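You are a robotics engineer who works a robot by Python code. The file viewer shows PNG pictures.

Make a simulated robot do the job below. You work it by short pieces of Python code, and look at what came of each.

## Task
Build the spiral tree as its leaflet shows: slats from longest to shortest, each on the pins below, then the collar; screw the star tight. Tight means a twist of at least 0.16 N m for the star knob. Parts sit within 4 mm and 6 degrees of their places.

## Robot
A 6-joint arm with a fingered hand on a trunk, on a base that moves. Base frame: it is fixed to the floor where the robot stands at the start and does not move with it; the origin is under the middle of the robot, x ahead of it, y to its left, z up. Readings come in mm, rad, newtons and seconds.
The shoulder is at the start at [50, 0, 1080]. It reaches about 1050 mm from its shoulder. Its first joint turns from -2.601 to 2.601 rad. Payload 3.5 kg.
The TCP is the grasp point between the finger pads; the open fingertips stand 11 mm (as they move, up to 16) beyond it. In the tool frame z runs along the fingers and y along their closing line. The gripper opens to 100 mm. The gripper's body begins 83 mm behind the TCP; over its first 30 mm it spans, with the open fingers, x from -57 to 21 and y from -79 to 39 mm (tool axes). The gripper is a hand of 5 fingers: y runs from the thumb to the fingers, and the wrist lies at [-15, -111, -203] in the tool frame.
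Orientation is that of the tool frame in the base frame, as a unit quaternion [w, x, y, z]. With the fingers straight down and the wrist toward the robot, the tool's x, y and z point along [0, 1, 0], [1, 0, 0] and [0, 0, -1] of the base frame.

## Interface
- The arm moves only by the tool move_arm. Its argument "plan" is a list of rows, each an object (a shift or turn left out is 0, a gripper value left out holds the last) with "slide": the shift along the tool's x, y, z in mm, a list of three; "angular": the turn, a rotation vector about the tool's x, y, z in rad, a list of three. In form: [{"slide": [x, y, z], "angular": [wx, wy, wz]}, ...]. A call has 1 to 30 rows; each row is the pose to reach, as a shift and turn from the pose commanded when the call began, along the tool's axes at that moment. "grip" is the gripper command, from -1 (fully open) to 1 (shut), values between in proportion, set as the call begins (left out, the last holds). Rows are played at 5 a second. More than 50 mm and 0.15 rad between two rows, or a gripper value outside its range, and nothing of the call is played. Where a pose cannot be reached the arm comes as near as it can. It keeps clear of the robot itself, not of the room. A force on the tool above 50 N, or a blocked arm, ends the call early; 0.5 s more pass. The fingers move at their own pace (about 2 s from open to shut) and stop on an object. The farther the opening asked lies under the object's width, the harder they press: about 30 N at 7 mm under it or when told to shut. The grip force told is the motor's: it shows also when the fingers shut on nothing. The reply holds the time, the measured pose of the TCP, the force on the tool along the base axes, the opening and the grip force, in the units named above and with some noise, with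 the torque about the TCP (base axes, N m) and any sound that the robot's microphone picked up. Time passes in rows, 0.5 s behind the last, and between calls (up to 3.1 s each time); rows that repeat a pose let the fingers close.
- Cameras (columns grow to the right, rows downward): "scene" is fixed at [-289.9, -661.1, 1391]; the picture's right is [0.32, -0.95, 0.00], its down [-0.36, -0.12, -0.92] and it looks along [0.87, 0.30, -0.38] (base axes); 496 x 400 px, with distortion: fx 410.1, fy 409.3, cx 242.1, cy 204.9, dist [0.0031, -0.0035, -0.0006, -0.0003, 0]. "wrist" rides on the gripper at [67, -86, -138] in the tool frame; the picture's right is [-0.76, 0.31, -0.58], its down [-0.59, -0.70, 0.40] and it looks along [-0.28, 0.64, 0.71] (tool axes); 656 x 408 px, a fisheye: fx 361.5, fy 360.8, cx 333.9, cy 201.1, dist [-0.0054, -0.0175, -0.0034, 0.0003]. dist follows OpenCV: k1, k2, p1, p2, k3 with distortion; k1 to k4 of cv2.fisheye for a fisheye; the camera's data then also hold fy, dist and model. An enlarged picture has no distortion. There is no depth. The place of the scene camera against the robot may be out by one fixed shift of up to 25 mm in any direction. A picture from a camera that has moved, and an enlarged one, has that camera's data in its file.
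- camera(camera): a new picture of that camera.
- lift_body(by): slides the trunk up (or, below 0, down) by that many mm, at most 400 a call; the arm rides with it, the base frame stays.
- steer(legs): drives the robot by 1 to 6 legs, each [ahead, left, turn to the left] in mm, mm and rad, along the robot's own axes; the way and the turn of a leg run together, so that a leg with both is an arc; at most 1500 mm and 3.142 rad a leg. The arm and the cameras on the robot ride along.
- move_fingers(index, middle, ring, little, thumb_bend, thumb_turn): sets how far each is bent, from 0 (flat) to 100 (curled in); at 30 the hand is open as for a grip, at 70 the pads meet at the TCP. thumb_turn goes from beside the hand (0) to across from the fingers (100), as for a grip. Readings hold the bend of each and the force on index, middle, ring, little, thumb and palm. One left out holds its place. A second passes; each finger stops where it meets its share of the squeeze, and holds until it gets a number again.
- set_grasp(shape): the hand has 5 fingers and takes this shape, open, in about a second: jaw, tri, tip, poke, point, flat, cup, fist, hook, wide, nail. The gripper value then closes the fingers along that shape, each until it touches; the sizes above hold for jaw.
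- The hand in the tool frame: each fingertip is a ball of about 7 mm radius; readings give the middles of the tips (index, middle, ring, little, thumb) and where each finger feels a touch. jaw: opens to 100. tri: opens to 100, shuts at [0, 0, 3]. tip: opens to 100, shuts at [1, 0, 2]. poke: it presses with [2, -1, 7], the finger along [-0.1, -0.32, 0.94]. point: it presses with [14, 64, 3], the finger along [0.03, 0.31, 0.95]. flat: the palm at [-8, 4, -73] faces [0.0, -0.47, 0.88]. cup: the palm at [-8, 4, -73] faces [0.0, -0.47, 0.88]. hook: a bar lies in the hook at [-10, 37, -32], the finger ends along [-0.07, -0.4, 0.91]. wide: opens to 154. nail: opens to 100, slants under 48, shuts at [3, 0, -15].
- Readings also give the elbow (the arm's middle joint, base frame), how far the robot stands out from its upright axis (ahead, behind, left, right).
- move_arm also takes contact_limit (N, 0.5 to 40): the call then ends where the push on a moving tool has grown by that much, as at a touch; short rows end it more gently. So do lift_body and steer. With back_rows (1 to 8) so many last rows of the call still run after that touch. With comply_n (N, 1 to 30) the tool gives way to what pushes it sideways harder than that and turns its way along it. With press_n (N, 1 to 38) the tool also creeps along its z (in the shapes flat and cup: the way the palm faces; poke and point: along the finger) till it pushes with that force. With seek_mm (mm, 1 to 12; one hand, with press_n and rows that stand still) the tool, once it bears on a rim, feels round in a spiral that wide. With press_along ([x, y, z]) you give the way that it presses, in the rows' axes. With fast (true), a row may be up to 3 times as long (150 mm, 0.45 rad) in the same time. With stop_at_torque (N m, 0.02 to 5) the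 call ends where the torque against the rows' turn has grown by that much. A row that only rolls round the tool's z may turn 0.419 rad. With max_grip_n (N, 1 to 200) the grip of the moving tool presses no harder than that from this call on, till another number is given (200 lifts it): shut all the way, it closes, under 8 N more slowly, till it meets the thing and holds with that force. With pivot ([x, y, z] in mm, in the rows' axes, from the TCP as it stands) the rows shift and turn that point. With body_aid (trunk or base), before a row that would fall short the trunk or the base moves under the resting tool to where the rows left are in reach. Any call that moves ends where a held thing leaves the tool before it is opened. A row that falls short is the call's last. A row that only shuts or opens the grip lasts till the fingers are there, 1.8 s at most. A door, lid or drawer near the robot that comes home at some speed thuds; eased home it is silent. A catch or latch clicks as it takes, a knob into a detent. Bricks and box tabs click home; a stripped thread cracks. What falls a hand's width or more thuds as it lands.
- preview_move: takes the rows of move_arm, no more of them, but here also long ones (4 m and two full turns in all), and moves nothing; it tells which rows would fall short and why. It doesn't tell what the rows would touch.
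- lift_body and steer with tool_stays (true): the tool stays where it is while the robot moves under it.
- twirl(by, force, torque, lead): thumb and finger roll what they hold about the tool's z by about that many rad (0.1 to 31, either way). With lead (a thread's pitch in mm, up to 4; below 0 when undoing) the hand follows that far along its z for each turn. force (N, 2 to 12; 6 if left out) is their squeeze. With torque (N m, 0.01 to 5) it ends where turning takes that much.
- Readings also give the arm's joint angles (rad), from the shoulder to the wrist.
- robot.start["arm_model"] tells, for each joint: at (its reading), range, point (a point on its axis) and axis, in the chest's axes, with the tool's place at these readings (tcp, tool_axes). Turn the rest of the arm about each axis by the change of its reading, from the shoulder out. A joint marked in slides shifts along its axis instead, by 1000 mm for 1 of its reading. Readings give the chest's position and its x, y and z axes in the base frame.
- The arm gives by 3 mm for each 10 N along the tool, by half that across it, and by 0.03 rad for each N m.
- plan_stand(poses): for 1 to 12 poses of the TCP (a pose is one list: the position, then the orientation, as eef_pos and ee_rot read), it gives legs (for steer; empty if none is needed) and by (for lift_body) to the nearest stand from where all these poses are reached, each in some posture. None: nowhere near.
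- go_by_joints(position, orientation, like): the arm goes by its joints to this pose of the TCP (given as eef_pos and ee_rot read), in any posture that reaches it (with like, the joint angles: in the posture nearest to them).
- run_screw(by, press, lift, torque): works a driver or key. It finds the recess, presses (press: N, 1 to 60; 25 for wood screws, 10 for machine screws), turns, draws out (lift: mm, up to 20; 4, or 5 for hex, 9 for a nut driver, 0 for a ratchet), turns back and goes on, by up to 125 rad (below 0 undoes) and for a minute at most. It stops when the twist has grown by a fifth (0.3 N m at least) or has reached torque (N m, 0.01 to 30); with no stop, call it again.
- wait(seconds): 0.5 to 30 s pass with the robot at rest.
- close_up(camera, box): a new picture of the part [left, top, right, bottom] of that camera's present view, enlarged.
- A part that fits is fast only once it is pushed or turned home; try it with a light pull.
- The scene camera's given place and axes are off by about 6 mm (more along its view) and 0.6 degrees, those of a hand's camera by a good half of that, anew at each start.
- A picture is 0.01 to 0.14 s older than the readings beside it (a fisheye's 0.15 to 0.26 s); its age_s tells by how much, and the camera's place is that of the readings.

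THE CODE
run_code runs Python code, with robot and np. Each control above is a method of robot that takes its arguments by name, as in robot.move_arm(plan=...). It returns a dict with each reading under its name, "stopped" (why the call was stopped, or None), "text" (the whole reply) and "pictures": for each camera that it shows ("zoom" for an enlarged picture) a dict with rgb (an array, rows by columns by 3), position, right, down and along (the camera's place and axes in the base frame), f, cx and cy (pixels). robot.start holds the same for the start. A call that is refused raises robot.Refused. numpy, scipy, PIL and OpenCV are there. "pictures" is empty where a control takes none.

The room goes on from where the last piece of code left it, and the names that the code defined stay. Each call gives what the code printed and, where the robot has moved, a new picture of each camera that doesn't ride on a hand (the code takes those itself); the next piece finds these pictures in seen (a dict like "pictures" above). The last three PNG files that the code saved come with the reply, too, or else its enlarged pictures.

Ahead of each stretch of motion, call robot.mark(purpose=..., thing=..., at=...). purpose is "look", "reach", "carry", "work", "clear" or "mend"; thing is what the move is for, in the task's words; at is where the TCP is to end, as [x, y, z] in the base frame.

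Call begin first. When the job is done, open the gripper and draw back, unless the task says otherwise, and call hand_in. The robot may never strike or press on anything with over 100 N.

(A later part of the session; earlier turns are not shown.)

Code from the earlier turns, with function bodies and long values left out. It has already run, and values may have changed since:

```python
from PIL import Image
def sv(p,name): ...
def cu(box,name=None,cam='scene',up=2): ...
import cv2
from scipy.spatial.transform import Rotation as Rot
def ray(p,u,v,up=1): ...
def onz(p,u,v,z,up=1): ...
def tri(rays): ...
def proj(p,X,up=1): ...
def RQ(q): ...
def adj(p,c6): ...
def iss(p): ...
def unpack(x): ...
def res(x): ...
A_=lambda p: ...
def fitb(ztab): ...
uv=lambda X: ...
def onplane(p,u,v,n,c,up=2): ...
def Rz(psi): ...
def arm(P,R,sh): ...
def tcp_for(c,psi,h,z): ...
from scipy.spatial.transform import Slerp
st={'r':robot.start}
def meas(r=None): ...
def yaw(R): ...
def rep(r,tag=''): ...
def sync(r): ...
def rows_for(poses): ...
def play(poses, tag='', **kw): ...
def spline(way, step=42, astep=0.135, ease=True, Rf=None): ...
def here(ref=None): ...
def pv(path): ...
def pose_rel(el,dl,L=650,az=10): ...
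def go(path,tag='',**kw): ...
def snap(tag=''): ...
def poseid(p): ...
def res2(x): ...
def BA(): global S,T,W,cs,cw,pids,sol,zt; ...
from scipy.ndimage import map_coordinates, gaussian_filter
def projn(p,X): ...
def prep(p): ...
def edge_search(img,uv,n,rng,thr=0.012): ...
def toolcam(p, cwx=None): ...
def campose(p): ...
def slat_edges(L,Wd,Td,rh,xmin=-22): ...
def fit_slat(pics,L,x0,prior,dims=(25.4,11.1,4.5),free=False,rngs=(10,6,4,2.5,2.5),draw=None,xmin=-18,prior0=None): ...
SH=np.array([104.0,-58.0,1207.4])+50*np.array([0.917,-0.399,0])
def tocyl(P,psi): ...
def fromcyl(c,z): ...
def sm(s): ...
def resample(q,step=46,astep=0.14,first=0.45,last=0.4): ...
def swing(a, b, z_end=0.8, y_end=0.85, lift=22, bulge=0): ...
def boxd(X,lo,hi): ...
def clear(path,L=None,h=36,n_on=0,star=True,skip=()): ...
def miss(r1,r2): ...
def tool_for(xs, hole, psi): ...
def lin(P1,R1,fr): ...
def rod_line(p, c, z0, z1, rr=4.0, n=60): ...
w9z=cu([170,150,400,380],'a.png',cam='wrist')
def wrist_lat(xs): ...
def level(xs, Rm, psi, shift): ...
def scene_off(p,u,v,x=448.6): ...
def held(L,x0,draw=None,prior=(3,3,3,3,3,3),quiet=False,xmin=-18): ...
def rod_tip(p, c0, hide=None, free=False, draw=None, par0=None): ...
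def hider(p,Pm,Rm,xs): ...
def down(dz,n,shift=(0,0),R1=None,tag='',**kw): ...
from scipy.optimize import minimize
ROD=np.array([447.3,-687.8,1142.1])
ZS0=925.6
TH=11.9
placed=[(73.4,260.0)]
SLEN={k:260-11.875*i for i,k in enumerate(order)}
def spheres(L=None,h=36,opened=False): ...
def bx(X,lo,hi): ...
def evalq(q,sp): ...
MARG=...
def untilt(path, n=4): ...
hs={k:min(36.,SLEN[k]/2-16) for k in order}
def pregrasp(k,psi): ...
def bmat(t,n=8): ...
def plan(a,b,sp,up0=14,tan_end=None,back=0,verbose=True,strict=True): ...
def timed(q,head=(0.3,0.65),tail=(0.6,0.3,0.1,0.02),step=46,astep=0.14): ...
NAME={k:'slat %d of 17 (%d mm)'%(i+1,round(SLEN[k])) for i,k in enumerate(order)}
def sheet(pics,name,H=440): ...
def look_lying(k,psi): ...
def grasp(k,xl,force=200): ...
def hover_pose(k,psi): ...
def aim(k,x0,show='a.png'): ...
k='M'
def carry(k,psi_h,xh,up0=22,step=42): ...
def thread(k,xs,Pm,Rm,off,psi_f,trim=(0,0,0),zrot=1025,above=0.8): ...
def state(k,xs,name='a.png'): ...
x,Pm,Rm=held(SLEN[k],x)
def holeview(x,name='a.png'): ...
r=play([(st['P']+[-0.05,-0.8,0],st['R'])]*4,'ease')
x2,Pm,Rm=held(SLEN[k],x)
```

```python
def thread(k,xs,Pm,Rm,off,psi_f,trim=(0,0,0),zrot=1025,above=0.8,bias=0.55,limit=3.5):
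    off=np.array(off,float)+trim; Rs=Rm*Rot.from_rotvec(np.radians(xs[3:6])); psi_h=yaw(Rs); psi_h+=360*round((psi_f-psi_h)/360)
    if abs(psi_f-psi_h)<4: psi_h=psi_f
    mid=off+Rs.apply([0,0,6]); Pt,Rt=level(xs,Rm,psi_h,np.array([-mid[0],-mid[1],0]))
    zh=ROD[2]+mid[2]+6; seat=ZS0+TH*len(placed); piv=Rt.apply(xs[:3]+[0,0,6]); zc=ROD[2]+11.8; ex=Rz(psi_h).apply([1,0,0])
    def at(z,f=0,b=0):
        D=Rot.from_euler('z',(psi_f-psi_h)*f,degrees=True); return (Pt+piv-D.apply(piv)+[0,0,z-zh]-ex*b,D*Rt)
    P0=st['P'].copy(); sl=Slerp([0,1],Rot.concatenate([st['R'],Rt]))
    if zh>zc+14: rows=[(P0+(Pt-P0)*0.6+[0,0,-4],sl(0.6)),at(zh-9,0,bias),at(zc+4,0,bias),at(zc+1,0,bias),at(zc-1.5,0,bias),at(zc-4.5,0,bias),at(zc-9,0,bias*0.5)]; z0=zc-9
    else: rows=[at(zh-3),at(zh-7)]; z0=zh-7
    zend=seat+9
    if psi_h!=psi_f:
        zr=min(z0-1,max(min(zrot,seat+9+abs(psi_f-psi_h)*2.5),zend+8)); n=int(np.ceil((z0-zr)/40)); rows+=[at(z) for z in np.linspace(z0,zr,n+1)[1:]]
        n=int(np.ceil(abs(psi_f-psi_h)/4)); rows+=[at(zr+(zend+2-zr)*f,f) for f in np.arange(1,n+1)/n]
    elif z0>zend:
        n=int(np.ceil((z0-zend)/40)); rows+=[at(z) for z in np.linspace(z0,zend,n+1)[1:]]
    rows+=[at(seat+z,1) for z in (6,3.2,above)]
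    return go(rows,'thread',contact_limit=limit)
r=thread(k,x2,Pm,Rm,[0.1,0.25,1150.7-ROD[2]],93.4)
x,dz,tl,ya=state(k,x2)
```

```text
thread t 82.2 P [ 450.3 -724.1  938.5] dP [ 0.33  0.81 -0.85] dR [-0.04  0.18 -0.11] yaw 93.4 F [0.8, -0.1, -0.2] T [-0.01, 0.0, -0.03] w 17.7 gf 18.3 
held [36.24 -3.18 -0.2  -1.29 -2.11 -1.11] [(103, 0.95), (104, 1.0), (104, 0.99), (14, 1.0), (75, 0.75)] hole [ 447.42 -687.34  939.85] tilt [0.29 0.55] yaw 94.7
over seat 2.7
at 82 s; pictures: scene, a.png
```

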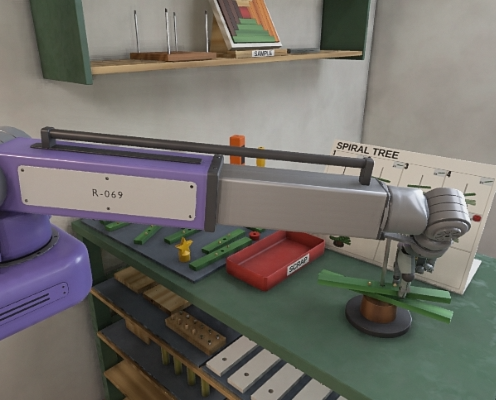

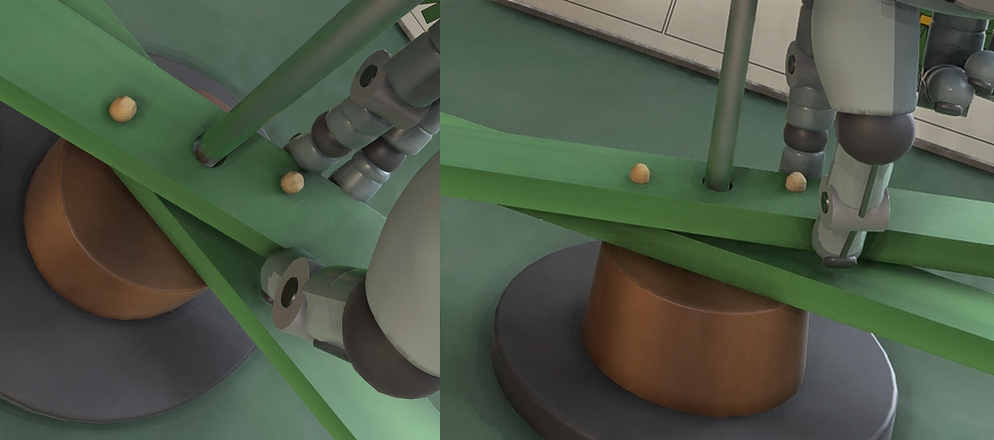

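```python
def release(k,xs,name='a.png'):
    robot.mark(purpose='clear',thing=NAME[k],at=(st['P']+[0,0,14]).tolist())
    r=play([(st['P'],st['R'])],'open',grip=0.26)
    x,dz,tl,ya=state(k,xs,name); return x,dz,tl,ya
x,dz,tl,ya=release(k,x+[0,0,2,0,0,0])
```

```text
open t 83.9 P [ 450.2 -724.   938.6] dP [ 0.23  0.91 -0.75] dR [-0.04  0.18 -0.11] yaw 93.4 F [-0.7, 0.1, 0.1] T [0.01, 0.02, 0.06] w 35.0 gf 0.0 
held [35.91 -2.82  2.9  -1.96 -2.94 -0.68] [(102, 0.97), (104, 1.0), (104, 1.0), (14, 1.0), (80, 0.71)] hole [ 447.67 -687.43  936.79] tilt [-0.35 -0.25] yaw 94.2
over seat -0.4
at 84 s; pictures: scene, a.png
```

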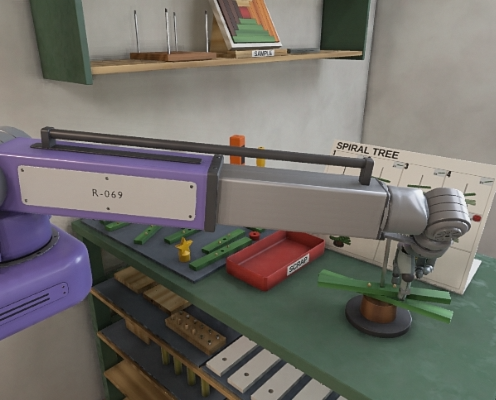

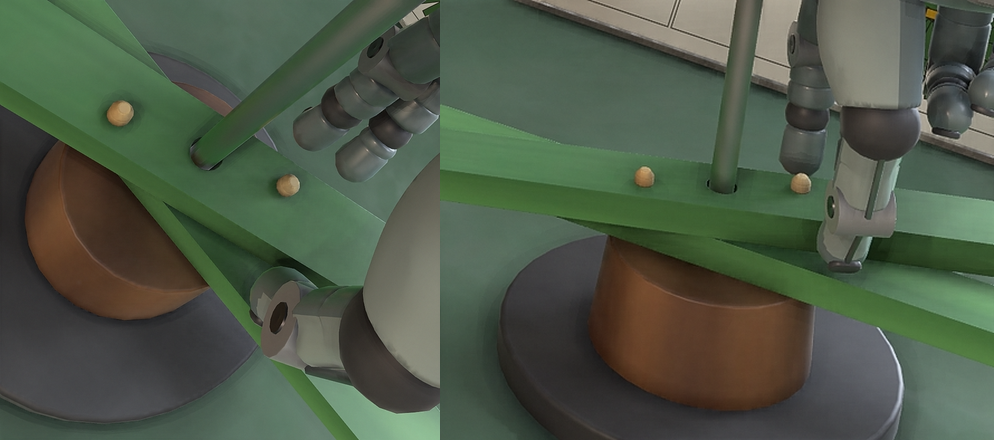

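```python
placed.append((ya,SLEN[k]))
def fetch(k,psi):
    q=plan(here(),pregrasp(k,psi),spheres(),up0=14,back=3,tan_end=[0,0,1,0]); path=untilt(timed(q,tail=(0.65,0.35,0.14,0.03)))
    robot.mark(purpose='reach',thing=NAME[k],at=[*path[-1][0][:2],881.])
    r=go(path,'reach',grip=0.26)
    if r['stopped'] or np.linalg.norm(np.array(r['eef_pos'])-st['P'])>8: raise Exception('reach')
    xl,q,pw=look_lying(k,psi)
    if not(len(q)==5 and q[4][0]>60 and q[4][1]>0.75 and q[0][1]>0.7): sheet([pw,snap()],'a.png'); raise Exception('fit')
    return xl
def grasp(k,xl,force=18,deep=-1.2):
    R1=st['R']*Rot.from_rotvec(np.radians(xl[3:6])); P1=st['P']+st['R'].apply(xl[:3])-R1.apply([hs[k]+0.5,-0.4,deep])
    P0=st['P'].copy(); sl=Slerp([0,1],Rot.concatenate([st['R'],R1]))
    rows=[(np.r_[P0[:2]+(P1-P0)[:2]*fh,P0[2]+(P1-P0)[2]*fz],sl(fh)) for fh,fz in [(0.8,0.25),(1,0.58),(1,0.82),(1,0.94),(1,1)]]
    r=play(rows,'down')
    if r['stopped'] or r['ft_force'][2]>12: raise Exception('down')
    r=play([(st['P'],st['R'])],'grip',grip=1,max_grip_n=force); print(r['finger forces'],r.get('touch'))
    xh,Pm,Rm=held(SLEN[k],[hs[k]+0.5,-0.4,-0.7,0,0,0],xmin=max(-18,14-hs[k]))
    t=r.get('touch'); depth=t[4][2]-(xh[2]+xh[0]*np.radians(xh[4])); print('thumb depth %.1f'%depth)
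    if xh[2]>0.3 or r['width']<15: sheet([cu([170,150,400,380],cam='wrist')],'a.png'); raise Exception('shallow')
    return xh
k='A'; xl=fetch(k,157.7); xh=grasp(k,xl); sheet([snap()],'a.png',H=408)
```

```text
plan cost 1483 len 1438 {'rod': 17, 'wall': 13, 'mat': 6, 'tree': 8, 'in': 37, 'pitch': 35, 'cam': 4}  
reach t 90.8 P [800.2 113.6 905.5] dP [ 0.53  0.81 -0.5 ] dR [0.13 0.09 0.04] yaw 157.7 F [-0.2, 0.0, -0.4] T [-0.02, 0.0, 0.01] w 35.0 gf 0.0 
lying [36.05 -3.34 22.51 -0.04 -0.42  0.33] vs [37.23 -0.78 25.38] [(110, 1.0), (101, 1.0), (99, 0.99), (14, 1.0), (96, 1.0)]
down t 92.1 P [798.3 111.3 882.3] dP [-0.6   1.59 -0.26] dR [-0.21 -0.11  0.37] yaw 157.7 F [0.0, 0.1, -0.3] T [-0.02, 0.0, 0.0] w 35.0 gf 0.1 
grip t 93.3 P [798.3 111.3 882.5] dP [-0.6   1.59 -0.06] dR [-0.21 -0.11  0.37] yaw 157.7 F [-0.1, -0.3, 0.3] T [0.0, -0.01, -0.02] w 20.5 gf 18.2 
[2.3, 1.9, 0.0, 0.0, 4.2, 0.0] [[8.5, 9.7, 3.6], [-7.5, 7.4, 4.3], None, None, [0.8, -17.8, 2.8]]
held [35.68 -3.98 -0.32 -0.26  1.43  0.31] [(102, 0.95), (103, 1.0), (101, 1.0), (14, 1.0), (96, 1.0)] hole [764.45 120.93 883.16] tilt [-0.21  0.87] yaw 157.5
thumb depth 2.2
at 93 s; pictures: scene, a.png
```

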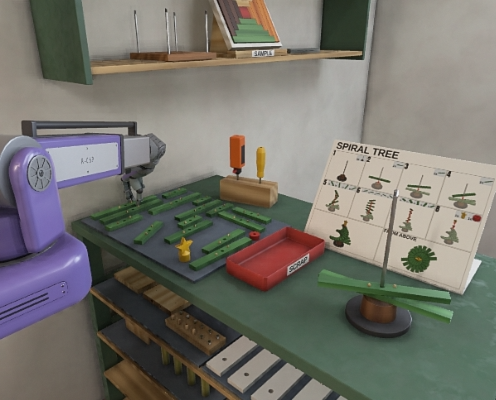

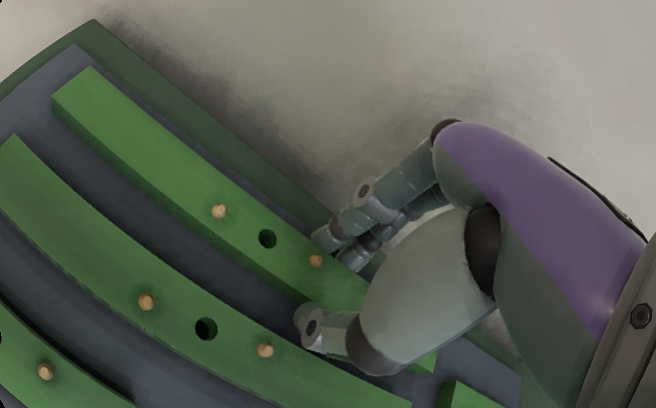

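```python
robot.mark(purpose='carry',thing=NAME[k],at=[461.,-721.,949.4])
P0=st['P'].copy()
r=go([(P0+[0,0,z],st['R']) for z in (0.5,2,6,13,21,26)],'lift'); print(r['finger forces'],r.get('touch'))
xh2,Pm,Rm=held(SLEN[k],xh+[0,0,1.5,0,-3,0]); print('depth',r['touch'][4][2]-(xh2[2]+xh2[0]*np.radians(xh2[4])))
sheet([cu([170,150,400,380],cam='wrist'),cu([110,170,170,218])],'a.png')
```

```text
lift t 95.0 P [798.3 111.3 907.8] dP [-0.6   1.59 -0.76] dR [-0.21 -0.11  0.37] yaw 157.7 F [0.1, 0.6, -0.6] T [0.0, -0.03, 0.0] w 17.8 gf 17.8 
[9.6, 8.5, 0.0, 0.0, 18.2, 0.0] [[8.5, 8.9, 4.2], [-7.9, 9.0, 4.4], None, None, [0.0, -16.8, 2.7]]
held [35.37 -3.78  0.67 -0.69 -1.61  0.01] [(104, 0.99), (103, 1.0), (102, 1.0), (14, 1.0), (96, 1.0)] hole [764.58 119.91 907.32] tilt [-0.63 -2.11] yaw 157.8
depth 3.0267951650948195
at 95 s; pictures: scene, a.png
```

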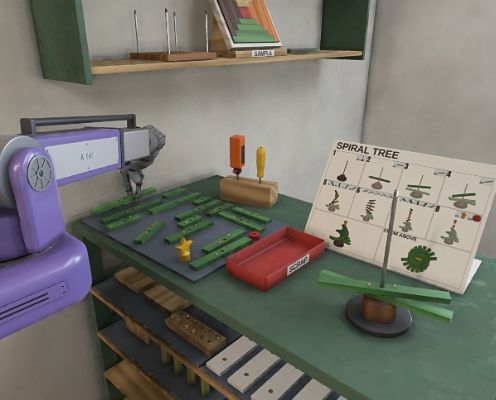

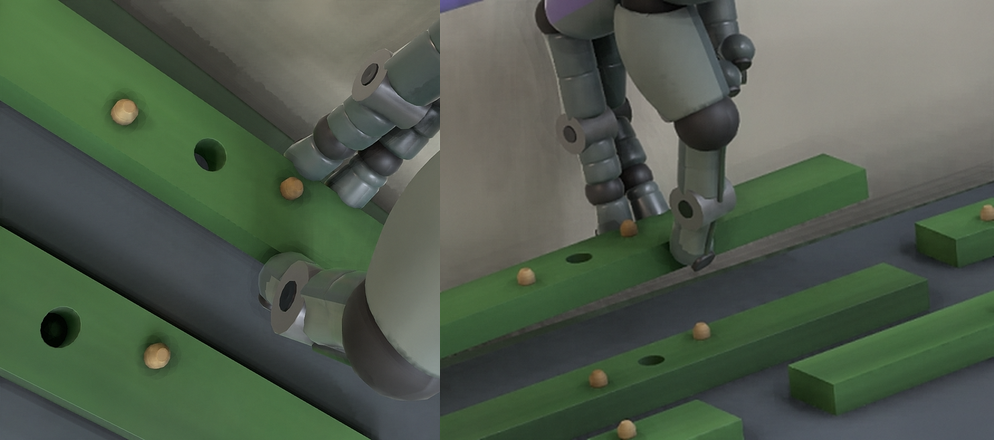

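```python
def target():
    nom=73.1+20*len(placed); prev=placed[-1][0]; prev+=180*round((nom-20-prev)/180)
    return float(np.clip(nom,prev+20-0.8,prev+20+0.8))
def put(k,xh,psi_h,psi_f,up0=22):
    carry(k,psi_h,xh,up0=up0)
    xs,Pm,Rm,off,q=aim(k,xh,show='b.png')
    if np.abs(off[:2]).max()>5 or q[3][1]<20 or q[0][1]+q[1][1]+q[2][1]<22: raise Exception('aim')
    r=thread(k,xs,Pm,Rm,off,psi_f)
    x,dz,tl,ya=state(k,xs)
    if dz>4.2 or np.abs(tl).max()>4: raise Exception('not down')
    x,dz,tl,ya=release(k,x+[0,0,max(dz,0),0,0,0])
    if abs(dz)>1.8 or np.abs(tl).max()>1.2: raise Exception('not seated')
    placed.append((ya,SLEN[k])); print('SEATED',k,'yaw %.1f nominal %.1f'%(ya,(73.1+20*(len(placed)-1)-ya+90)%180-90+ya))
print(target()); put(k,xh2,80,target(),up0=3)
```

```text
113.43419517491958
plan cost 1342 len 1326 {'rod': 22, 'shelf': 44, 'wall': 17, 'mat': 12, 'in': 13, 'pitch': 26, 'cam': 5}  
carry t 101.4 P [ 445.  -723.8 1186.2] dP [ 0.12 -0.51 -1.3 ] dR [0.18 0.15 0.51] yaw 80.5 F [-1.4, 0.1, -0.6] T [-0.01, 0.0, 0.0] w 16.1 gf 17.9 
[9.3, 8.2, 0.1, 0.1, 17.5, 0.0] [[10.4, 10.3, 4.1], [-7.9, 8.8, 4.0], None, None, [1.6, -17.0, 2.6]]
held [36.3  -2.65  1.4  -0.51 -2.55  1.32] [(102, 1.0), (103, 1.0), (101, 0.99), (14, 1.0), (96, 0.99)] hole [ 449.05 -687.97 1185.78] tilt [-0.43 -2.43] yaw 79.2
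rod [ 447.49 -687.66] [(31, 31), (18, 18), (7, 2), (33, 23)] dz -0.4 hole-rod [ 1.56 -0.32 43.23]
thread t 111.9 P [ 464.9 -719.7  956.8] dP [ 0.4  -0.95  6.  ] dR [ 0.09 -0.15  0.08] yaw 114.3 F [-1.2, 2.1, -0.6] T [-0.01, 0.0, 0.01] w 17.2 gf 18.4 STOP stopped in row 22: the force on the tool changed by as much as was asked; the commanded pose now lies on the row's line, as far along as the tool got
held [35.69 -4.    0.84 -0.31 -2.17 -0.03] [(97, 0.96), (103, 1.0), (102, 1.0), (14, 1.0), (67, 0.82)] hole [ 448.28 -688.44  957.43] tilt [-0.16  0.33] yaw 114.3
over seat 8.1
Traceback (most recent call last):
  File "code59", line 14, in <module>
    print(target()); put(k,xh2,80,target(),up0=3)
                     ~~~^^^^^^^^^^^^^^^^^^^^^^^^^
  File "code59", line 10, in put
    if dz>4.2 or np.abs(tl).max()>4: raise Exception('not down')
                                     ^^^^^^^^^^^^^^^^^^^^^^^^^^^
Exception: not down
at 112 s; pictures: scene, b.png, a.png
```

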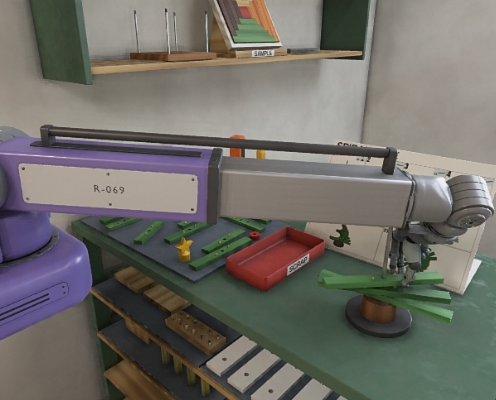

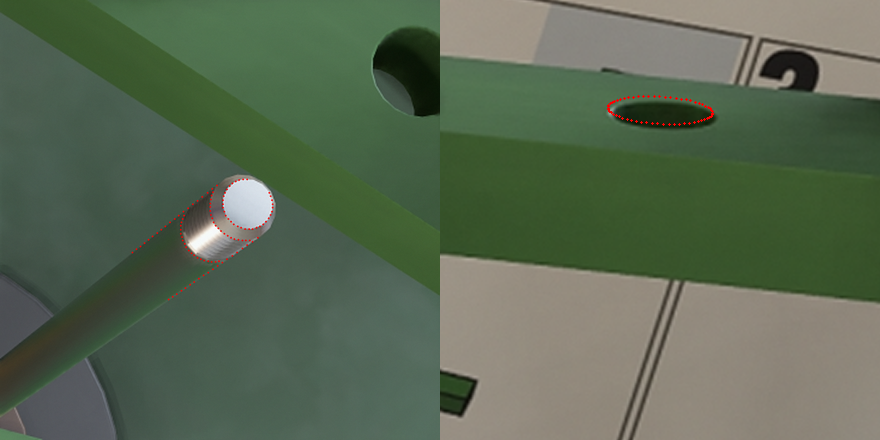

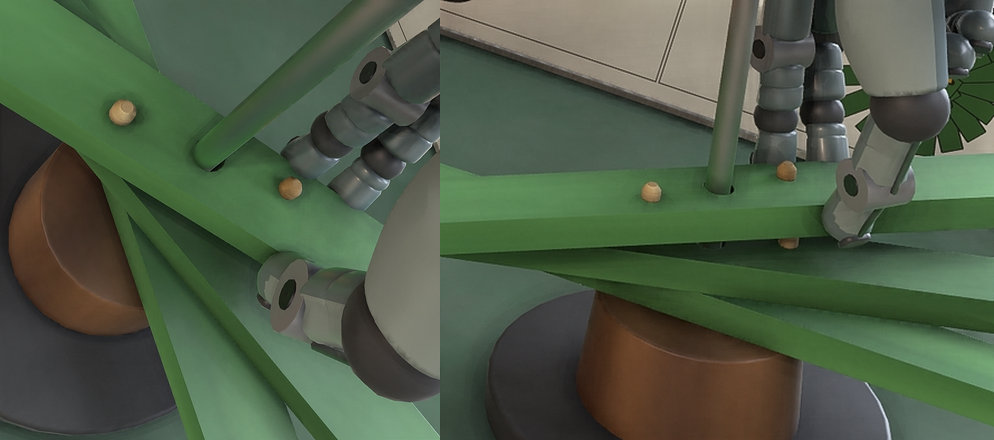

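```python
def finish(k,x,dz,psi_f,above=1.0):
    F=np.array(st['r']['ft_force'][:2]); n=np.linalg.norm(F); sh=np.r_[F/n*min(1.3,n*0.45),0] if n>1.2 else np.zeros(3)
    Pm,Rm=campose(snap()); Rs=Rm*Rot.from_rotvec(np.radians(x[3:6])); ya=yaw(Rs); ya+=360*round((psi_f-ya)/360); piv=st['R'].apply(x[:3]); P0=st['P'].copy(); R0=st['R']
    def at(z,f): D=Rot.from_euler('z',(psi_f-ya)*f,degrees=True); return (P0+sh+piv-D.apply(piv)+[0,0,z-dz],D*R0)
    if dz>14:
        n=max(int(np.ceil(abs(psi_f-ya)/4)),int(np.ceil((dz-9)/40)),2); zr=min(dz-3,9+abs(psi_f-ya)*2.5) if abs(psi_f-ya)>4 else dz-3
        rows=[at(dz-2,0)]+([at(z,0) for z in np.linspace(dz-2,zr,int(np.ceil((dz-2-zr)/40))+1)[1:]])+[at(zr+(9-zr)*f,f) for f in np.arange(1,n+1)/n]+[at(z,1) for z in (6,3.2,above)]
    else: rows=[at(dz+(above-dz)*f,1) for f in (0.15,0.45,0.75,1)]
    return go(rows,'seat',contact_limit=4)
def let_go(k,x,dz):
    x,dz,tl,ya=release(k,x+[0,0,max(dz,0),0,0,0])
    if abs(dz)>1.8 or np.abs(tl).max()>1.2: raise Exception('not seated')
    placed.append((ya,SLEN[k])); print('SEATED',k,'yaw %.1f nominal %.1f'%(ya,(73.1+20*(len(placed)-1)-ya+90)%180-90+ya))
x,dz,tl,ya=state(k,[35.69,-4,0.84,-0.31,-2.17,0])
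r=finish(k,x,dz,113.4); x,dz,tl,ya=state(k,x)
if dz<4.2: let_go(k,x,dz)
```

```text
held [35.68 -4.    0.85 -0.29 -2.16 -0.03] [(97, 0.96), (103, 1.0), (102, 1.0), (14, 1.0), (67, 0.84)] hole [ 448.29 -688.45  957.42] tilt [-0.15  0.33] yaw 114.3
over seat 8.1
seat t 113.7 P [ 464.6 -718.1  948.9] dP [ 0.7   0.93 -0.83] dR [-0.01  0.01  0.28] yaw 113.8 F [1.1, -0.5, -0.4] T [0.0, 0.0, 0.02] w 17.3 gf 18.0 
held [35.42 -4.24  0.61 -0.29 -2.05 -0.37] [(97, 0.97), (103, 1.0), (102, 1.0), (14, 1.0), (75, 0.85)] hole [ 446.26 -686.21  950.79] tilt [-0.14  0.53] yaw 114.0
over seat 0.9
open t 115.3 P [ 464.5 -717.6  949. ] dP [ 0.6   1.43 -0.73] dR [0.15 0.05 0.19] yaw 113.7 F [-0.6, 0.6, 0.0] T [-0.04, -0.01, 0.03] w 38.6 gf 0.0 
held [34.4  -5.24  1.53 -0.7  -2.94 -2.11] [(101, 0.97), (102, 1.0), (101, 0.99), (14, 1.0), (76, 0.91)] hole [ 445.7  -687.08  950.  ] tilt [-0.59 -0.31] yaw 115.7
over seat 0.1
SEATED A yaw 115.7 nominal 113.1
at 115 s; pictures: scene, a.png
```

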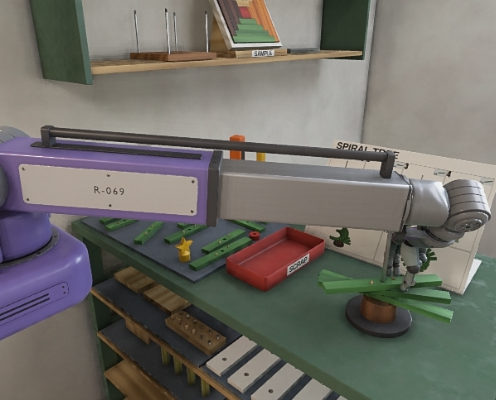

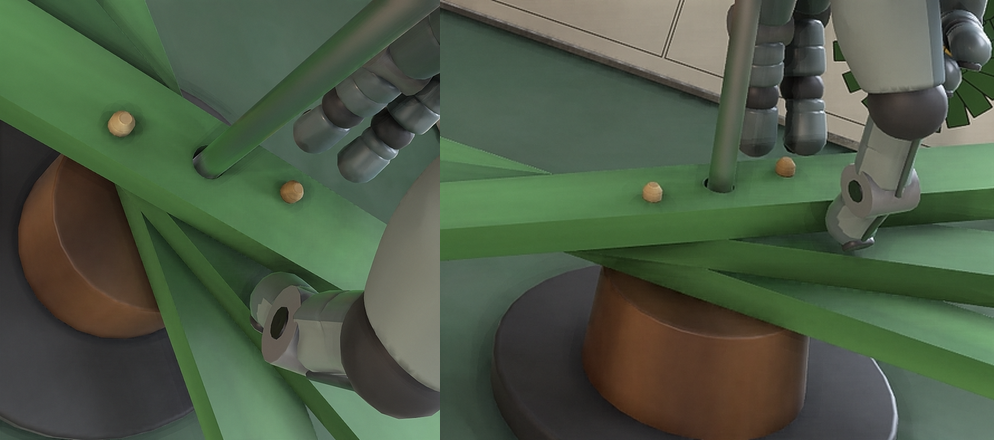

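```python
def stack_yaws(pics,idx=None,draw=None,span=5):
    out=[]; cur=[a for a,L in placed]
    def occl(p,X,i):
        o=p['position']; hid=np.zeros(len(X),bool)
        for j in range(len(cur)):
            if j==i: continue
            Rj=Rot.from_euler('z',cur[j],degrees=True).inv(); c=np.array([RODS[0],RODS[1],ZS0+TH*j-TH/2]); a=Rj.apply(X-c); d=Rj.apply(o-X); hf=np.array([placed[j][1]/2+0.5,13.3,TH/2-0.1])
            t1=(-hf-a)/d; t2=(hf-a)/d; tn=np.minimum(t1,t2).max(1); tf=np.maximum(t1,t2).min(1); hid|=(tf>np.maximum(tn,0)+0.002)
        return hid
    imgs=[prep(p) for p in pics]; dots=[]
    for i in (idx if idx is not None else range(len(placed)))[::-1]:
        L=placed[i][1]; E=[];Tg=[]
        for sx in (-1,1):
            for x in np.linspace(max(20,L/2-50),L/2-1,22):
                for sy in (-1,1): E+=[[sx*x,sy*12.7,0]]; Tg+=[[1,0,0]]
            for y in np.linspace(-11,11,10): E.append([sx*L/2,y,0]); Tg.append([0,1,0])
            for z in np.linspace(-10,-2,6):
                for sy in (-1,1): E.append([sx*L/2,sy*12.7,z]); Tg.append([0,0,1])
        E=np.array(E,float);Tg=np.array(Tg,float); As=cur[i]+np.arange(-span,span+0.01,0.1); sc=np.zeros(len(As)); c=np.array([RODS[0],RODS[1],ZS0+TH*i])
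        for p,img in zip(pics,imgs):
            vis=~occl(p,Rot.from_euler('z',cur[i],degrees=True).apply(E)+c,i)
            if not vis.any(): continue
            for n,a in enumerate(As):
                Rj=Rot.from_euler('z',a,degrees=True); X=Rj.apply(E[vis])+c; u=projn(p,X); tg=projn(p,X+0.1*Rj.apply(Tg[vis]))-u; tg/=np.linalg.norm(tg,axis=1)[:,None]; nn=np.stack([-tg[:,1],tg[:,0]],1)*0.9
                g=np.linalg.norm(np.stack([map_coordinates(img[...,ch],(u+nn).T[::-1],order=1,mode='nearest')-map_coordinates(img[...,ch],(u-nn).T[::-1],order=1,mode='nearest') for ch in range(3)],1),axis=1)
                sc[n]+=np.sqrt(np.minimum(g,0.4)).sum()
        sc=gaussian_filter(sc,2); cur[i]=As[sc.argmax()]; X=Rot.from_euler('z',cur[i],degrees=True).apply(E)+c; dots.append(X[~occl(pics[0],X,i)])
    if draw:
        p=pics[0]; im=cv2.resize(np.asarray(p['rgb']).astype('uint8'),None,fx=2,fy=2,interpolation=cv2.INTER_CUBIC)
        for u,v in (projn(p,np.vstack(dots))+0.5)*2-0.5: cv2.circle(im,(int(round(u)),int(round(v))),1,(255,0,0),-1)
        Image.fromarray(im).save(draw)
    return np.array(cur),(np.array(cur)-(73.1+20*np.arange(len(cur)))+90)%180-90
RODS=np.array([449.6,-686.0])
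ps=cu([310,225,460,345]); print(stack_yaws([A_(ps)],draw='a.png'))
# leaflet: rectify the plan view using its panel's corners
pl=cu([385,225,468,290]) 
old=None
Image.fromarray(np.asarray(w9z['rgb']).astype('uint8')[30:190,240:410]).resize((850,800),Image.LANCZOS).save('b.png')
```

```text
(array([ 73.8 ,  94.63, 116.03]), array([0.7 , 1.53, 2.93]))
at 115 s; pictures: a.png, b.png
```

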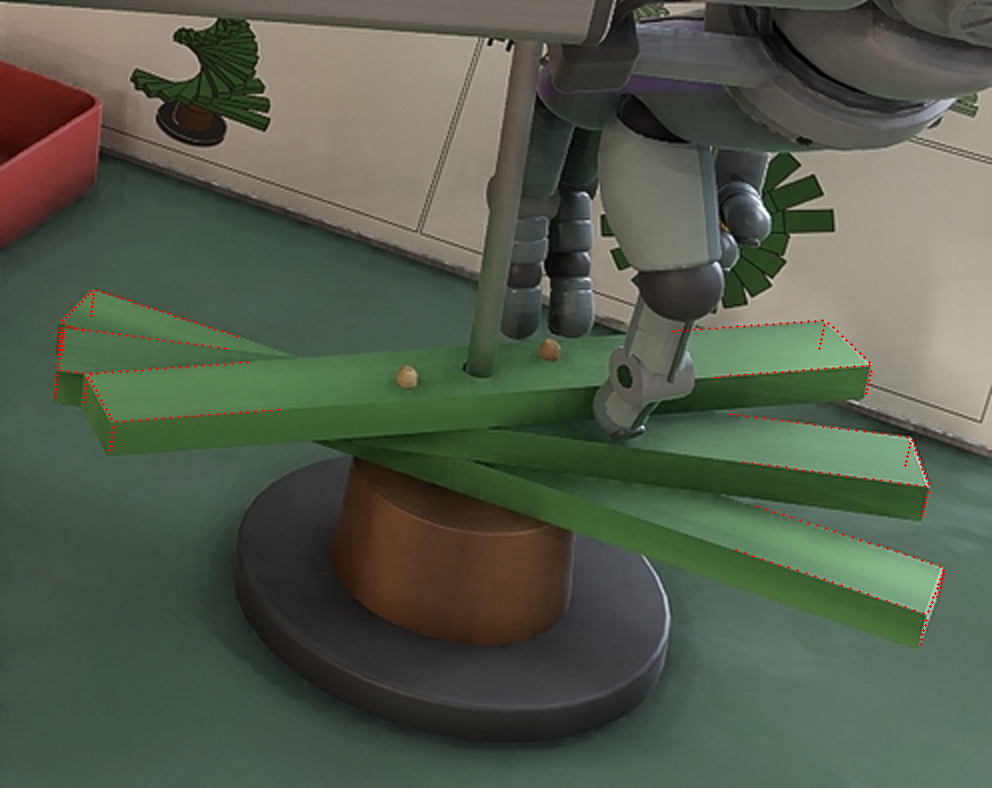

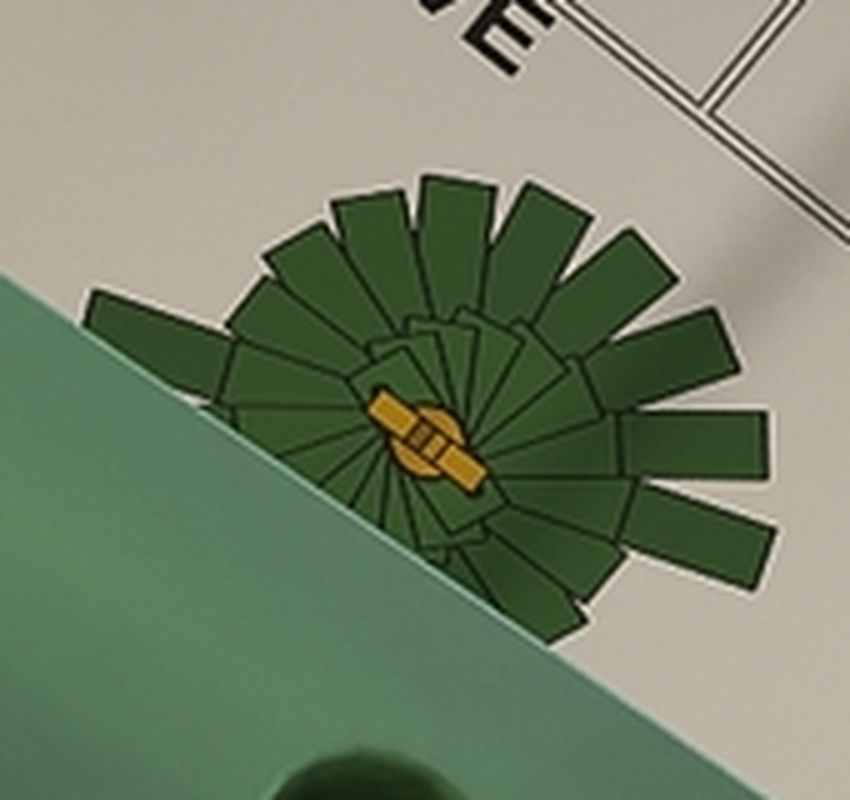

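```python
def grasp(k,xl,force=19,deep=-1.6,g=0.58):
    R1=st['R']*Rot.from_rotvec(np.radians(xl[3:6])); P1=st['P']+st['R'].apply(xl[:3])-R1.apply([hs[k]+0.5,-0.6,deep])
    P0=st['P'].copy(); sl=Slerp([0,1],Rot.concatenate([st['R'],R1]))
    rows=[(np.r_[P0[:2]+(P1-P0)[:2]*fh,P0[2]+(P1-P0)[2]*fz],sl(fh)) for fh,fz in [(0.8,0.25),(1,0.58),(1,0.82),(1,0.94),(1,1)]]
    r=play(rows,'down')
    if r['stopped'] or r['ft_force'][2]>12: raise Exception('down')
    r=play([(st['P'],st['R'])],'grip',grip=g,max_grip_n=force); print(r['finger forces'],r.get('touch'))
    xh,Pm,Rm=held(SLEN[k],[hs[k]+0.5,-0.8,-0.7,0,0,0],xmin=max(-18,14-hs[k]))
    t=r.get('touch'); depth=t[4][2]-(xh[2]+xh[0]*np.radians(xh[4])); print('thumb depth %.1f'%depth)
    if xh[2]>0.3 or r['width']<15: sheet([cu([170,150,400,380],cam='wrist')],'a.png'); raise Exception('shallow')
    return xh
k='B'; xl=fetch(k,157.7); xh=grasp(k,xl); sheet([snap()],'a.png',H=408)
```

```text
plan cost 1719 len 1299 {'rod': 14, 'leaf': 35, 'mat': 6, 'tree': 6, 'pitch': 21, 'cam': 2} BAD {'rod': (14, 6.4)}
Traceback (most recent call last):
  File "code62", line 12, in <module>
    k='B'; xl=fetch(k,157.7); xh=grasp(k,xl); sheet([snap()],'a.png',H=408)
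              ~~~~~^^^^^^^^^
  File "code57", line 3, in fetch
    q=plan(here(),pregrasp(k,psi),spheres(),up0=14,back=3,tan_end=[0,0,1,0]); path=untilt(timed(q,tail=(0.65,0.35,0.14,0.03)))
  File "code39", line 31, in plan
    if bad and strict: raise Exception('plan')
                       ^^^^^^^^^^^^^^^^^^^^^^^
Exception: plan
at 115 s; pictures: none, as the robot has not moved
```

```python
def plan(a,b,sp,up0=14,tan_end=None,back=0,verbose=True,strict=True):
    a=np.array(a,float); b=np.array(b,float); a1=a+[-back*np.cos(np.radians(a[3])),-back*np.sin(np.radians(a[3])),up0,0]
    t0=(a1-a)/np.linalg.norm(a1-a); Bm=bmat(np.linspace(0,1,64))
    sc=np.array([1,1,1,46/8.0]); oa=evalq(np.array([a1,b]),sp); fr=np.array([0.1,0.3,0.55,0.8]); base=a1+(b-a1)*fr[:,None]
    def curve(v,Bm=Bm):
        P6=b+(np.array(tan_end)*(14+abs(v[17])) if tan_end is not None else v[18:22]/sc)
        return Bm@np.vstack([a1,a1+t0*(8+abs(v[16])),base+v[:16].reshape(4,4)/sc,P6,b])
    def cost(v,det=False):
        q=curve(v); dq=np.diff(q,axis=0)*sc; dp=np.linalg.norm(dq[:,:3],axis=1); ln=((dp**4+dq[:,3]**4)**0.25).sum()+0.3*dp.sum()+0.15*np.abs(dq[:,3]).sum()
        nn=np.linalg.norm(dq,axis=1); tn=dq/nn[:,None]; cv=((np.diff(tn,axis=0)**2).sum(1)/(nn[1:]+nn[:-1])*2).sum()
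        s=np.r_[0,np.cumsum(dp)]; o=evalq(q,sp); pen=0; w={}
        for k,m in MARG.items():
            if k in o:
                need=np.minimum(m,np.minimum(oa[k][0]-0.5+0.15*s,oa[k][1]-0.5+0.25*(s[-1]-s))); e=np.maximum(0,need-o[k]); pen+=(e**2).sum()*(3 if k in('pitch','cam') else 1); w[k]=(round(float(o[k].min())),round(float(e.max()),1))
        return (ln,cv,w) if det else ln+1000*cv+4*pen
    ra=a[:2]-SH[:2]; ra/=np.linalg.norm(ra); rm=(a[:2]+b[:2])/2-SH[:2]; rm/=np.linalg.norm(rm); d0=(b-a1)
    ca,cb=tocyl(a1[:3],a1[3]),tocyl(b[:3],b[3]); zz=a1[2]+(b[2]-a1[2])*(fr**0.7 if b[2]>a1[2] else fr**1.5)+[15,30,35,25]
    G=[(np.array([fromcyl(ca+(cb-ca)*f,z) for f,z in zip(fr,zz)])-base)*sc]
    if np.linalg.norm(a[:2]-ROD[:2])<60 and a[3]>5:
        p3=min(a[3],65); c2=[*(tcp_for(ROD,(a[3]+p3)/2,42,0)[:2]-ra*25),a1[2]+25,(a[3]+p3)/2]; c3=[*(tcp_for(ROD,p3,30,0)[:2]-ra*125),a1[2]+45,p3]; cc=tocyl(c3[:3],c3[3])
        G.append((np.array([c2,c3]+[fromcyl(cc+(cb-cc)*f,z) for f,z in [(0.35,max(zz[2],975)),(0.75,zz[3])]])-base)*sc)
        G.append(np.array([[*(-ra*110-d0[:2]*0.1),35,-d0[3]*0.1*sc[3]],[*(-ra*110-d0[:2]*0.15),50,-d0[3]*0.25*sc[3]],[0,0,60,-d0[3]*0.2*sc[3]],[0,0,50,0]]))
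        if a[2]>1020: G.append(np.array([[*(-d0[:2]*0.1),max(30,1190-a[2]),-d0[3]*0.1*sc[3]],[*(-d0[:2]*0.1),max(50,1230-a[2]),-d0[3]*0.2*sc[3]],[0,0,200,0],[0,0,90,0]]))
    else: G.append(np.array([[0,0,30,0],[*(rm*30),50,0],[*(rm*40),60,0],[*(rm*30),50,0]]))
    best=None
    for g in G:
        v=np.zeros(22); v[:16]=g.ravel(); v[16]=v[17]=10; v[18:22]=(a1-b)*sc*0.06
        so=minimize(cost,v,method='BFGS',options={'maxiter':130,'eps':0.02,'gtol':0.01,'hess_inv0':np.eye(22)*20})
        if best is None or so.fun<best.fun: best=so
    ln,cv,w=cost(best.x,True); bad={k:v for k,v in w.items() if v[1]>4}
    if verbose: print('plan cost %.0f len %.0f'%(best.fun,ln),{k:v[0] for k,v in w.items() if v[0]<45},'BAD' if bad else '',bad or '')
    if bad and strict: raise Exception('plan')
    q=curve(best.x,bmat(np.linspace(0,1,500)))
    return np.vstack([np.linspace(a,a1,20)[:-1],q])
q=plan(here(),pregrasp('B',157.7),spheres(),up0=14,back=3,tan_end=[0,0,1,0],strict=False); path=untilt(timed(q,tail=(0.65,0.35,0.14,0.03)))
print(np.array([[*P,yaw(R)] for P,R in path]).round().astype(int).tolist()); print(pv(path[:30])['text'][:150])
```

```text
plan cost 1521 len 1418 {'rod': 14, 'tray': 25, 'mat': 6, 'tree': 6, 'pitch': 11, 'cam': 5}  
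[[465, -722, 963, 113], [465, -723, 966, 113], [451, -736, 988, 114], [425, -745, 1007, 115], [405, -741, 1013, 116], [382, -724, 1012, 119], [367, -691, 1004, 123], [370, -648, 993, 126], [388, -609, 985, 128], [413, -572, 978, 130], [442, -538, 973, 131], [472, -505, 968, 132], [504, -473, 964, 133], [536, -442, 960, 134], [568, -412, 956, 135], [601, -381, 953, 136], [634, -351, 949, 136], [667, -321, 946, 137], [698, -288, 943, 137], [716, -251, 940, 138], [719, -207, 937, 141], [724, -162, 934, 143], [732, -118, 932, 146], [741, -74, 928, 149], [751, -30, 925, 152], [761, 13, 920, 154], [772, 56, 912, 157], [774, 64, 908, 158], [775, 64, 907, 158], [775, 65, 906, 158], [775, 65, 906, 158], [775, 65, 906, 158]]
every row is in reach
fingertips at the last pose, as now bent (base frame): [[775.0, 93.0, 900.0], [792.0, 87.0, 900.0], [790.0, 40.0, 949.0], [798.0
at 115 s; pictures: scene
```

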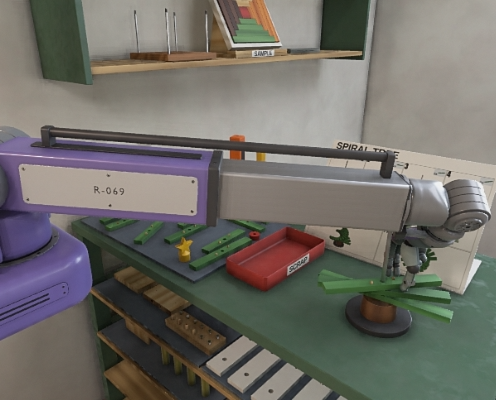

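```python
def timed30(q,step,astep,**kw):
    for f in np.arange(0,1.01,0.1):
        p=timed(q,step=step+(49.5-step)*f,astep=astep+(0.148-astep)*f,**kw)
        if len(p)<=30: break
    return p
def fetch(k,psi,q=None):
    if q is None: q=plan(here(),pregrasp(k,psi),spheres(),up0=14,back=3,tan_end=[0,0,1,0])
    path=untilt(timed30(q,46,0.135,tail=(0.6,0.28,0.07)))
    robot.mark(purpose='reach',thing=NAME[k],at=[*path[-1][0][:2],881.])
    r=go(path,'reach',grip=0.24)
    if r['stopped'] or np.linalg.norm(np.array(r['eef_pos'])-st['P'])>8: raise Exception('reach')
    xl,q,pw=look_lying(k,psi)
    if not(len(q)==5 and q[4][0]>60 and q[4][1]>0.75 and q[0][1]>0.7): sheet([pw,snap()],'a.png'); raise Exception('fit')
    return xl
_play=play
def play(poses,tag='',**kw):
    # rotation vectors are kept continuous past half a turn, so a long swing is one call
    Ri=st['R'].inv(); rows=rows_for(poses); prev=np.zeros(3)
    for row in rows:
        a=np.array(row['angular']); n=np.linalg.norm(a)
        if n>1e-6 and np.linalg.norm(a-prev)>2: a=a*(n-2*np.pi)/n; row['angular']=[float(t) for t in a]
        prev=a
    if len(rows)>30: 
        h=len(rows)//2; r=play(poses[:h],tag,**kw)
        return r if r['stopped'] else play(poses[h:],tag,**kw)
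    w_=robot.preview_move(plan=rows).get('would fall short')
    if w_: raise Exception(w_)
    r=robot.move_arm(plan=rows,**kw); st['P'],st['R']=np.array(poses[-1][0],float),poses[-1][1]; rep(r,tag)
    if r['stopped']: sync(r)
    return r
go=play
k='B'; xl=fetch(k,157.7,q); xh=grasp(k,xl); sheet([snap()],'a.png',H=408)
```

```text
reach t 122.3 P [773.5  65.2 904.7] dP [-1.03  0.68 -1.3 ] dR [-0.2   0.16  0.04] yaw 157.7 F [0.1, -0.4, 0.1] T [-0.05, -0.02, 0.0] w 38.8 gf 0.1 
lying [36.06 -3.61 20.66 -0.68  0.01 -0.02] vs [34.41 -0.85 22.8 ] [(107, 1.0), (98, 1.0), (96, 0.98), (11, 1.0), (96, 0.85)]
down t 123.7 P [774.6  62.9 881.5] dP [ 0.79  1.3  -2.25] dR [-0.18  0.16  0.13] yaw 157.9 F [-1.5, 0.0, 0.1] T [0.01, 0.02, 0.02] w 38.7 gf 0.0 
grip t 125.3 P [774.6  63.1 881.6] dP [ 0.79  1.5  -2.15] dR [-0.18  0.16  0.13] yaw 157.9 F [0.7, 1.1, -0.2] T [0.01, 0.02, 0.0] w 23.5 gf 16.2 
[6.9, 8.4, 0.1, 0.0, 15.5, 0.0] [[9.7, 13.6, 2.9], [-8.8, 13.4, 3.0], None, None, [-0.1, -13.6, 2.1]]
held [37.57  2.54 -1.63  1.62  0.6   2.25] [(95, 0.99), (101, 1.0), (101, 0.94), (14, 1.0), (96, 0.89)] hole [740.16  79.16 883.92] tilt [1.02 0.73] yaw 155.5
thumb depth 3.3
at 125 s; pictures: scene, a.png
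```

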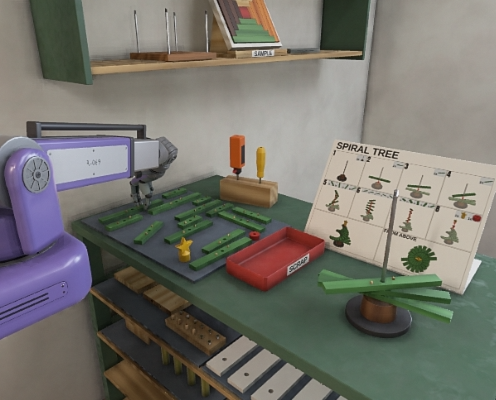

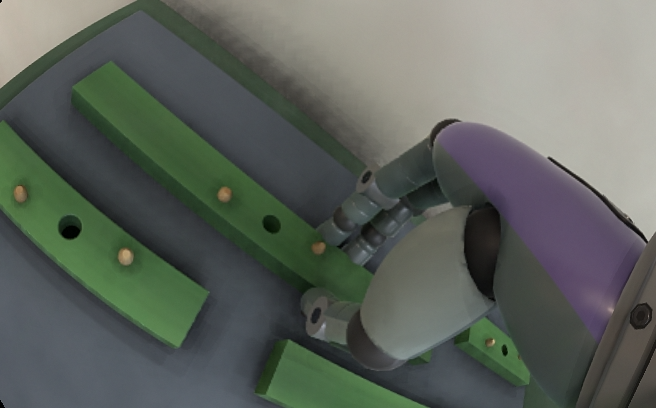

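```python
def carry(k,psi_s,xh,up0=22,step=42):
    psi_h=psi_s+xh[5]*0.7
    a=here(); b=[*(np.r_[ROD[:2],0]-Rz(psi_h).apply([xh[0],xh[1],0]))[:2],1187.5,psi_h]
    q=plan(a,b,spheres(SLEN[k],hs[k]+0.5),up0=up0); path=untilt(timed30(q,step,0.135,head=(0.12,0.35,0.7),tail=(0.66,0.36,0.14,0.03)))
    robot.mark(purpose='carry',thing=NAME[k],at=[b[0],b[1],ZS0+TH*len(placed)])
    r=go(path,'carry %d'%len(path)); print(r['finger forces'],r.get('touch'))
    if r['stopped']: raise Exception(r['stopped'])
    return r
r=carry(k,-45.1,xh); xs,Pm,Rm,off,q=aim(k,xh+[0,0,1.2,0,-2.5,0])
```

```text
plan cost 1689 len 1685 {'rod': 25, 'mat': 6, 'in': 12, 'pitch': 18, 'cam': 25}  
carry 31 t 128.8 P [ 715.6 -320.8 1038.4] dP [-1.04 -1.21  0.84] dR [-0.03 -0.16  0.01] yaw 66.6 F [0.1, -0.3, 0.0] T [-0.02, 0.02, 0.0] w 23.9 gf 13.0 
carry 31 t 131.0 P [ 566.4 -497.2 1109. ] dP [144.59 162.89 -78.5 ] dR [ 0.13 -0.31 53.28] yaw 9.8 F [0.7, 0.0, -0.4] T [0.0, 0.02, -0.01] w 22.2 gf 0.0 STOP stopped in row 9: the held thing left the tool; the commanded pose is now the measured one
[0.0, 0.0, 0.1, 0.0, 0.0, 0.1] None
Traceback (most recent call last):
  File "code65", line 9, in <module>
    r=carry(k,-45.1,xh); xs,Pm,Rm,off,q=aim(k,xh+[0,0,1.2,0,-2.5,0])
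  File "code65", line 7, in carry
    if r['stopped']: raise Exception(r['stopped'])
                     ^^^^^^^^^^^^^^^^^^^^^^^^^^^^^
Exception: stopped in row 9: the held thing left the tool; the commanded pose is now the measured one
at 131 s; pictures: scene
```

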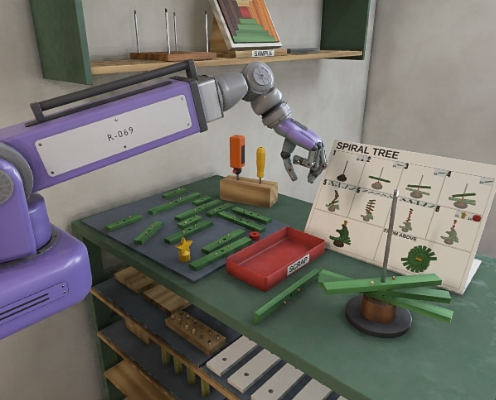

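```python
print(st['r']['text'])
sa=cu([235,250,345,338],'a.png'); sb=cu([215,205,460,345],'b.png'); print(stack_yaws([A_(cu([310,225,460,345]))]))
```

```text
clock: 131.0
eef_pos: [566.4, -497.2, 1109.0]
ee_rot: [-0.002, 0.996, 0.085, 0.002]
ft_force: [0.7, 0.0, -0.4]
ft_torque: [0.0, 0.02, -0.01]
width: 22.2
grip_force: 0.0
shape: tri
bend: [63.0, 62.0, 95.0, 98.0, 61.0, 100.0]
finger forces: [0.0, 0.0, 0.1, 0.0, 0.0, 0.1]
fingertips: [[7.6, 17.3, 3.3], [-8.8, 17.4, 2.7], [-24.0, -17.2, -43.2], [-34.0, -16.9, -52.6], [0.1, -18.0, 2.7]]
joint angles: [0.274, 1.78, 0.0, 0.023, -0.419, -1.288, 0.735]
elbow: [455.2, -328.2, 1291.2]
joints allow a turn about the tool's z of: [1.222, -1.571]
trunk travel left (down, up): [-703.0, 7.0]
robot x, y, heading: [102.1, -57.7, -0.407]
stands out: [638.0, 341.0, 315.0, 310.0]
chest position: [104.3, -59.0, 1207.6]
chest axes: [[0.9169, -0.399, -0.0006], [0.399, 0.9169, -0.0005], [0.0008, 0.0002, 1.0]]
stopped in row 9: the held thing left the tool; the commanded pose is now the measured one
(array([ 74.2 ,  95.43, 116.83]), array([1.1 , 2.33, 3.73]))
at 132 s; pictures: a.png, b.png
```

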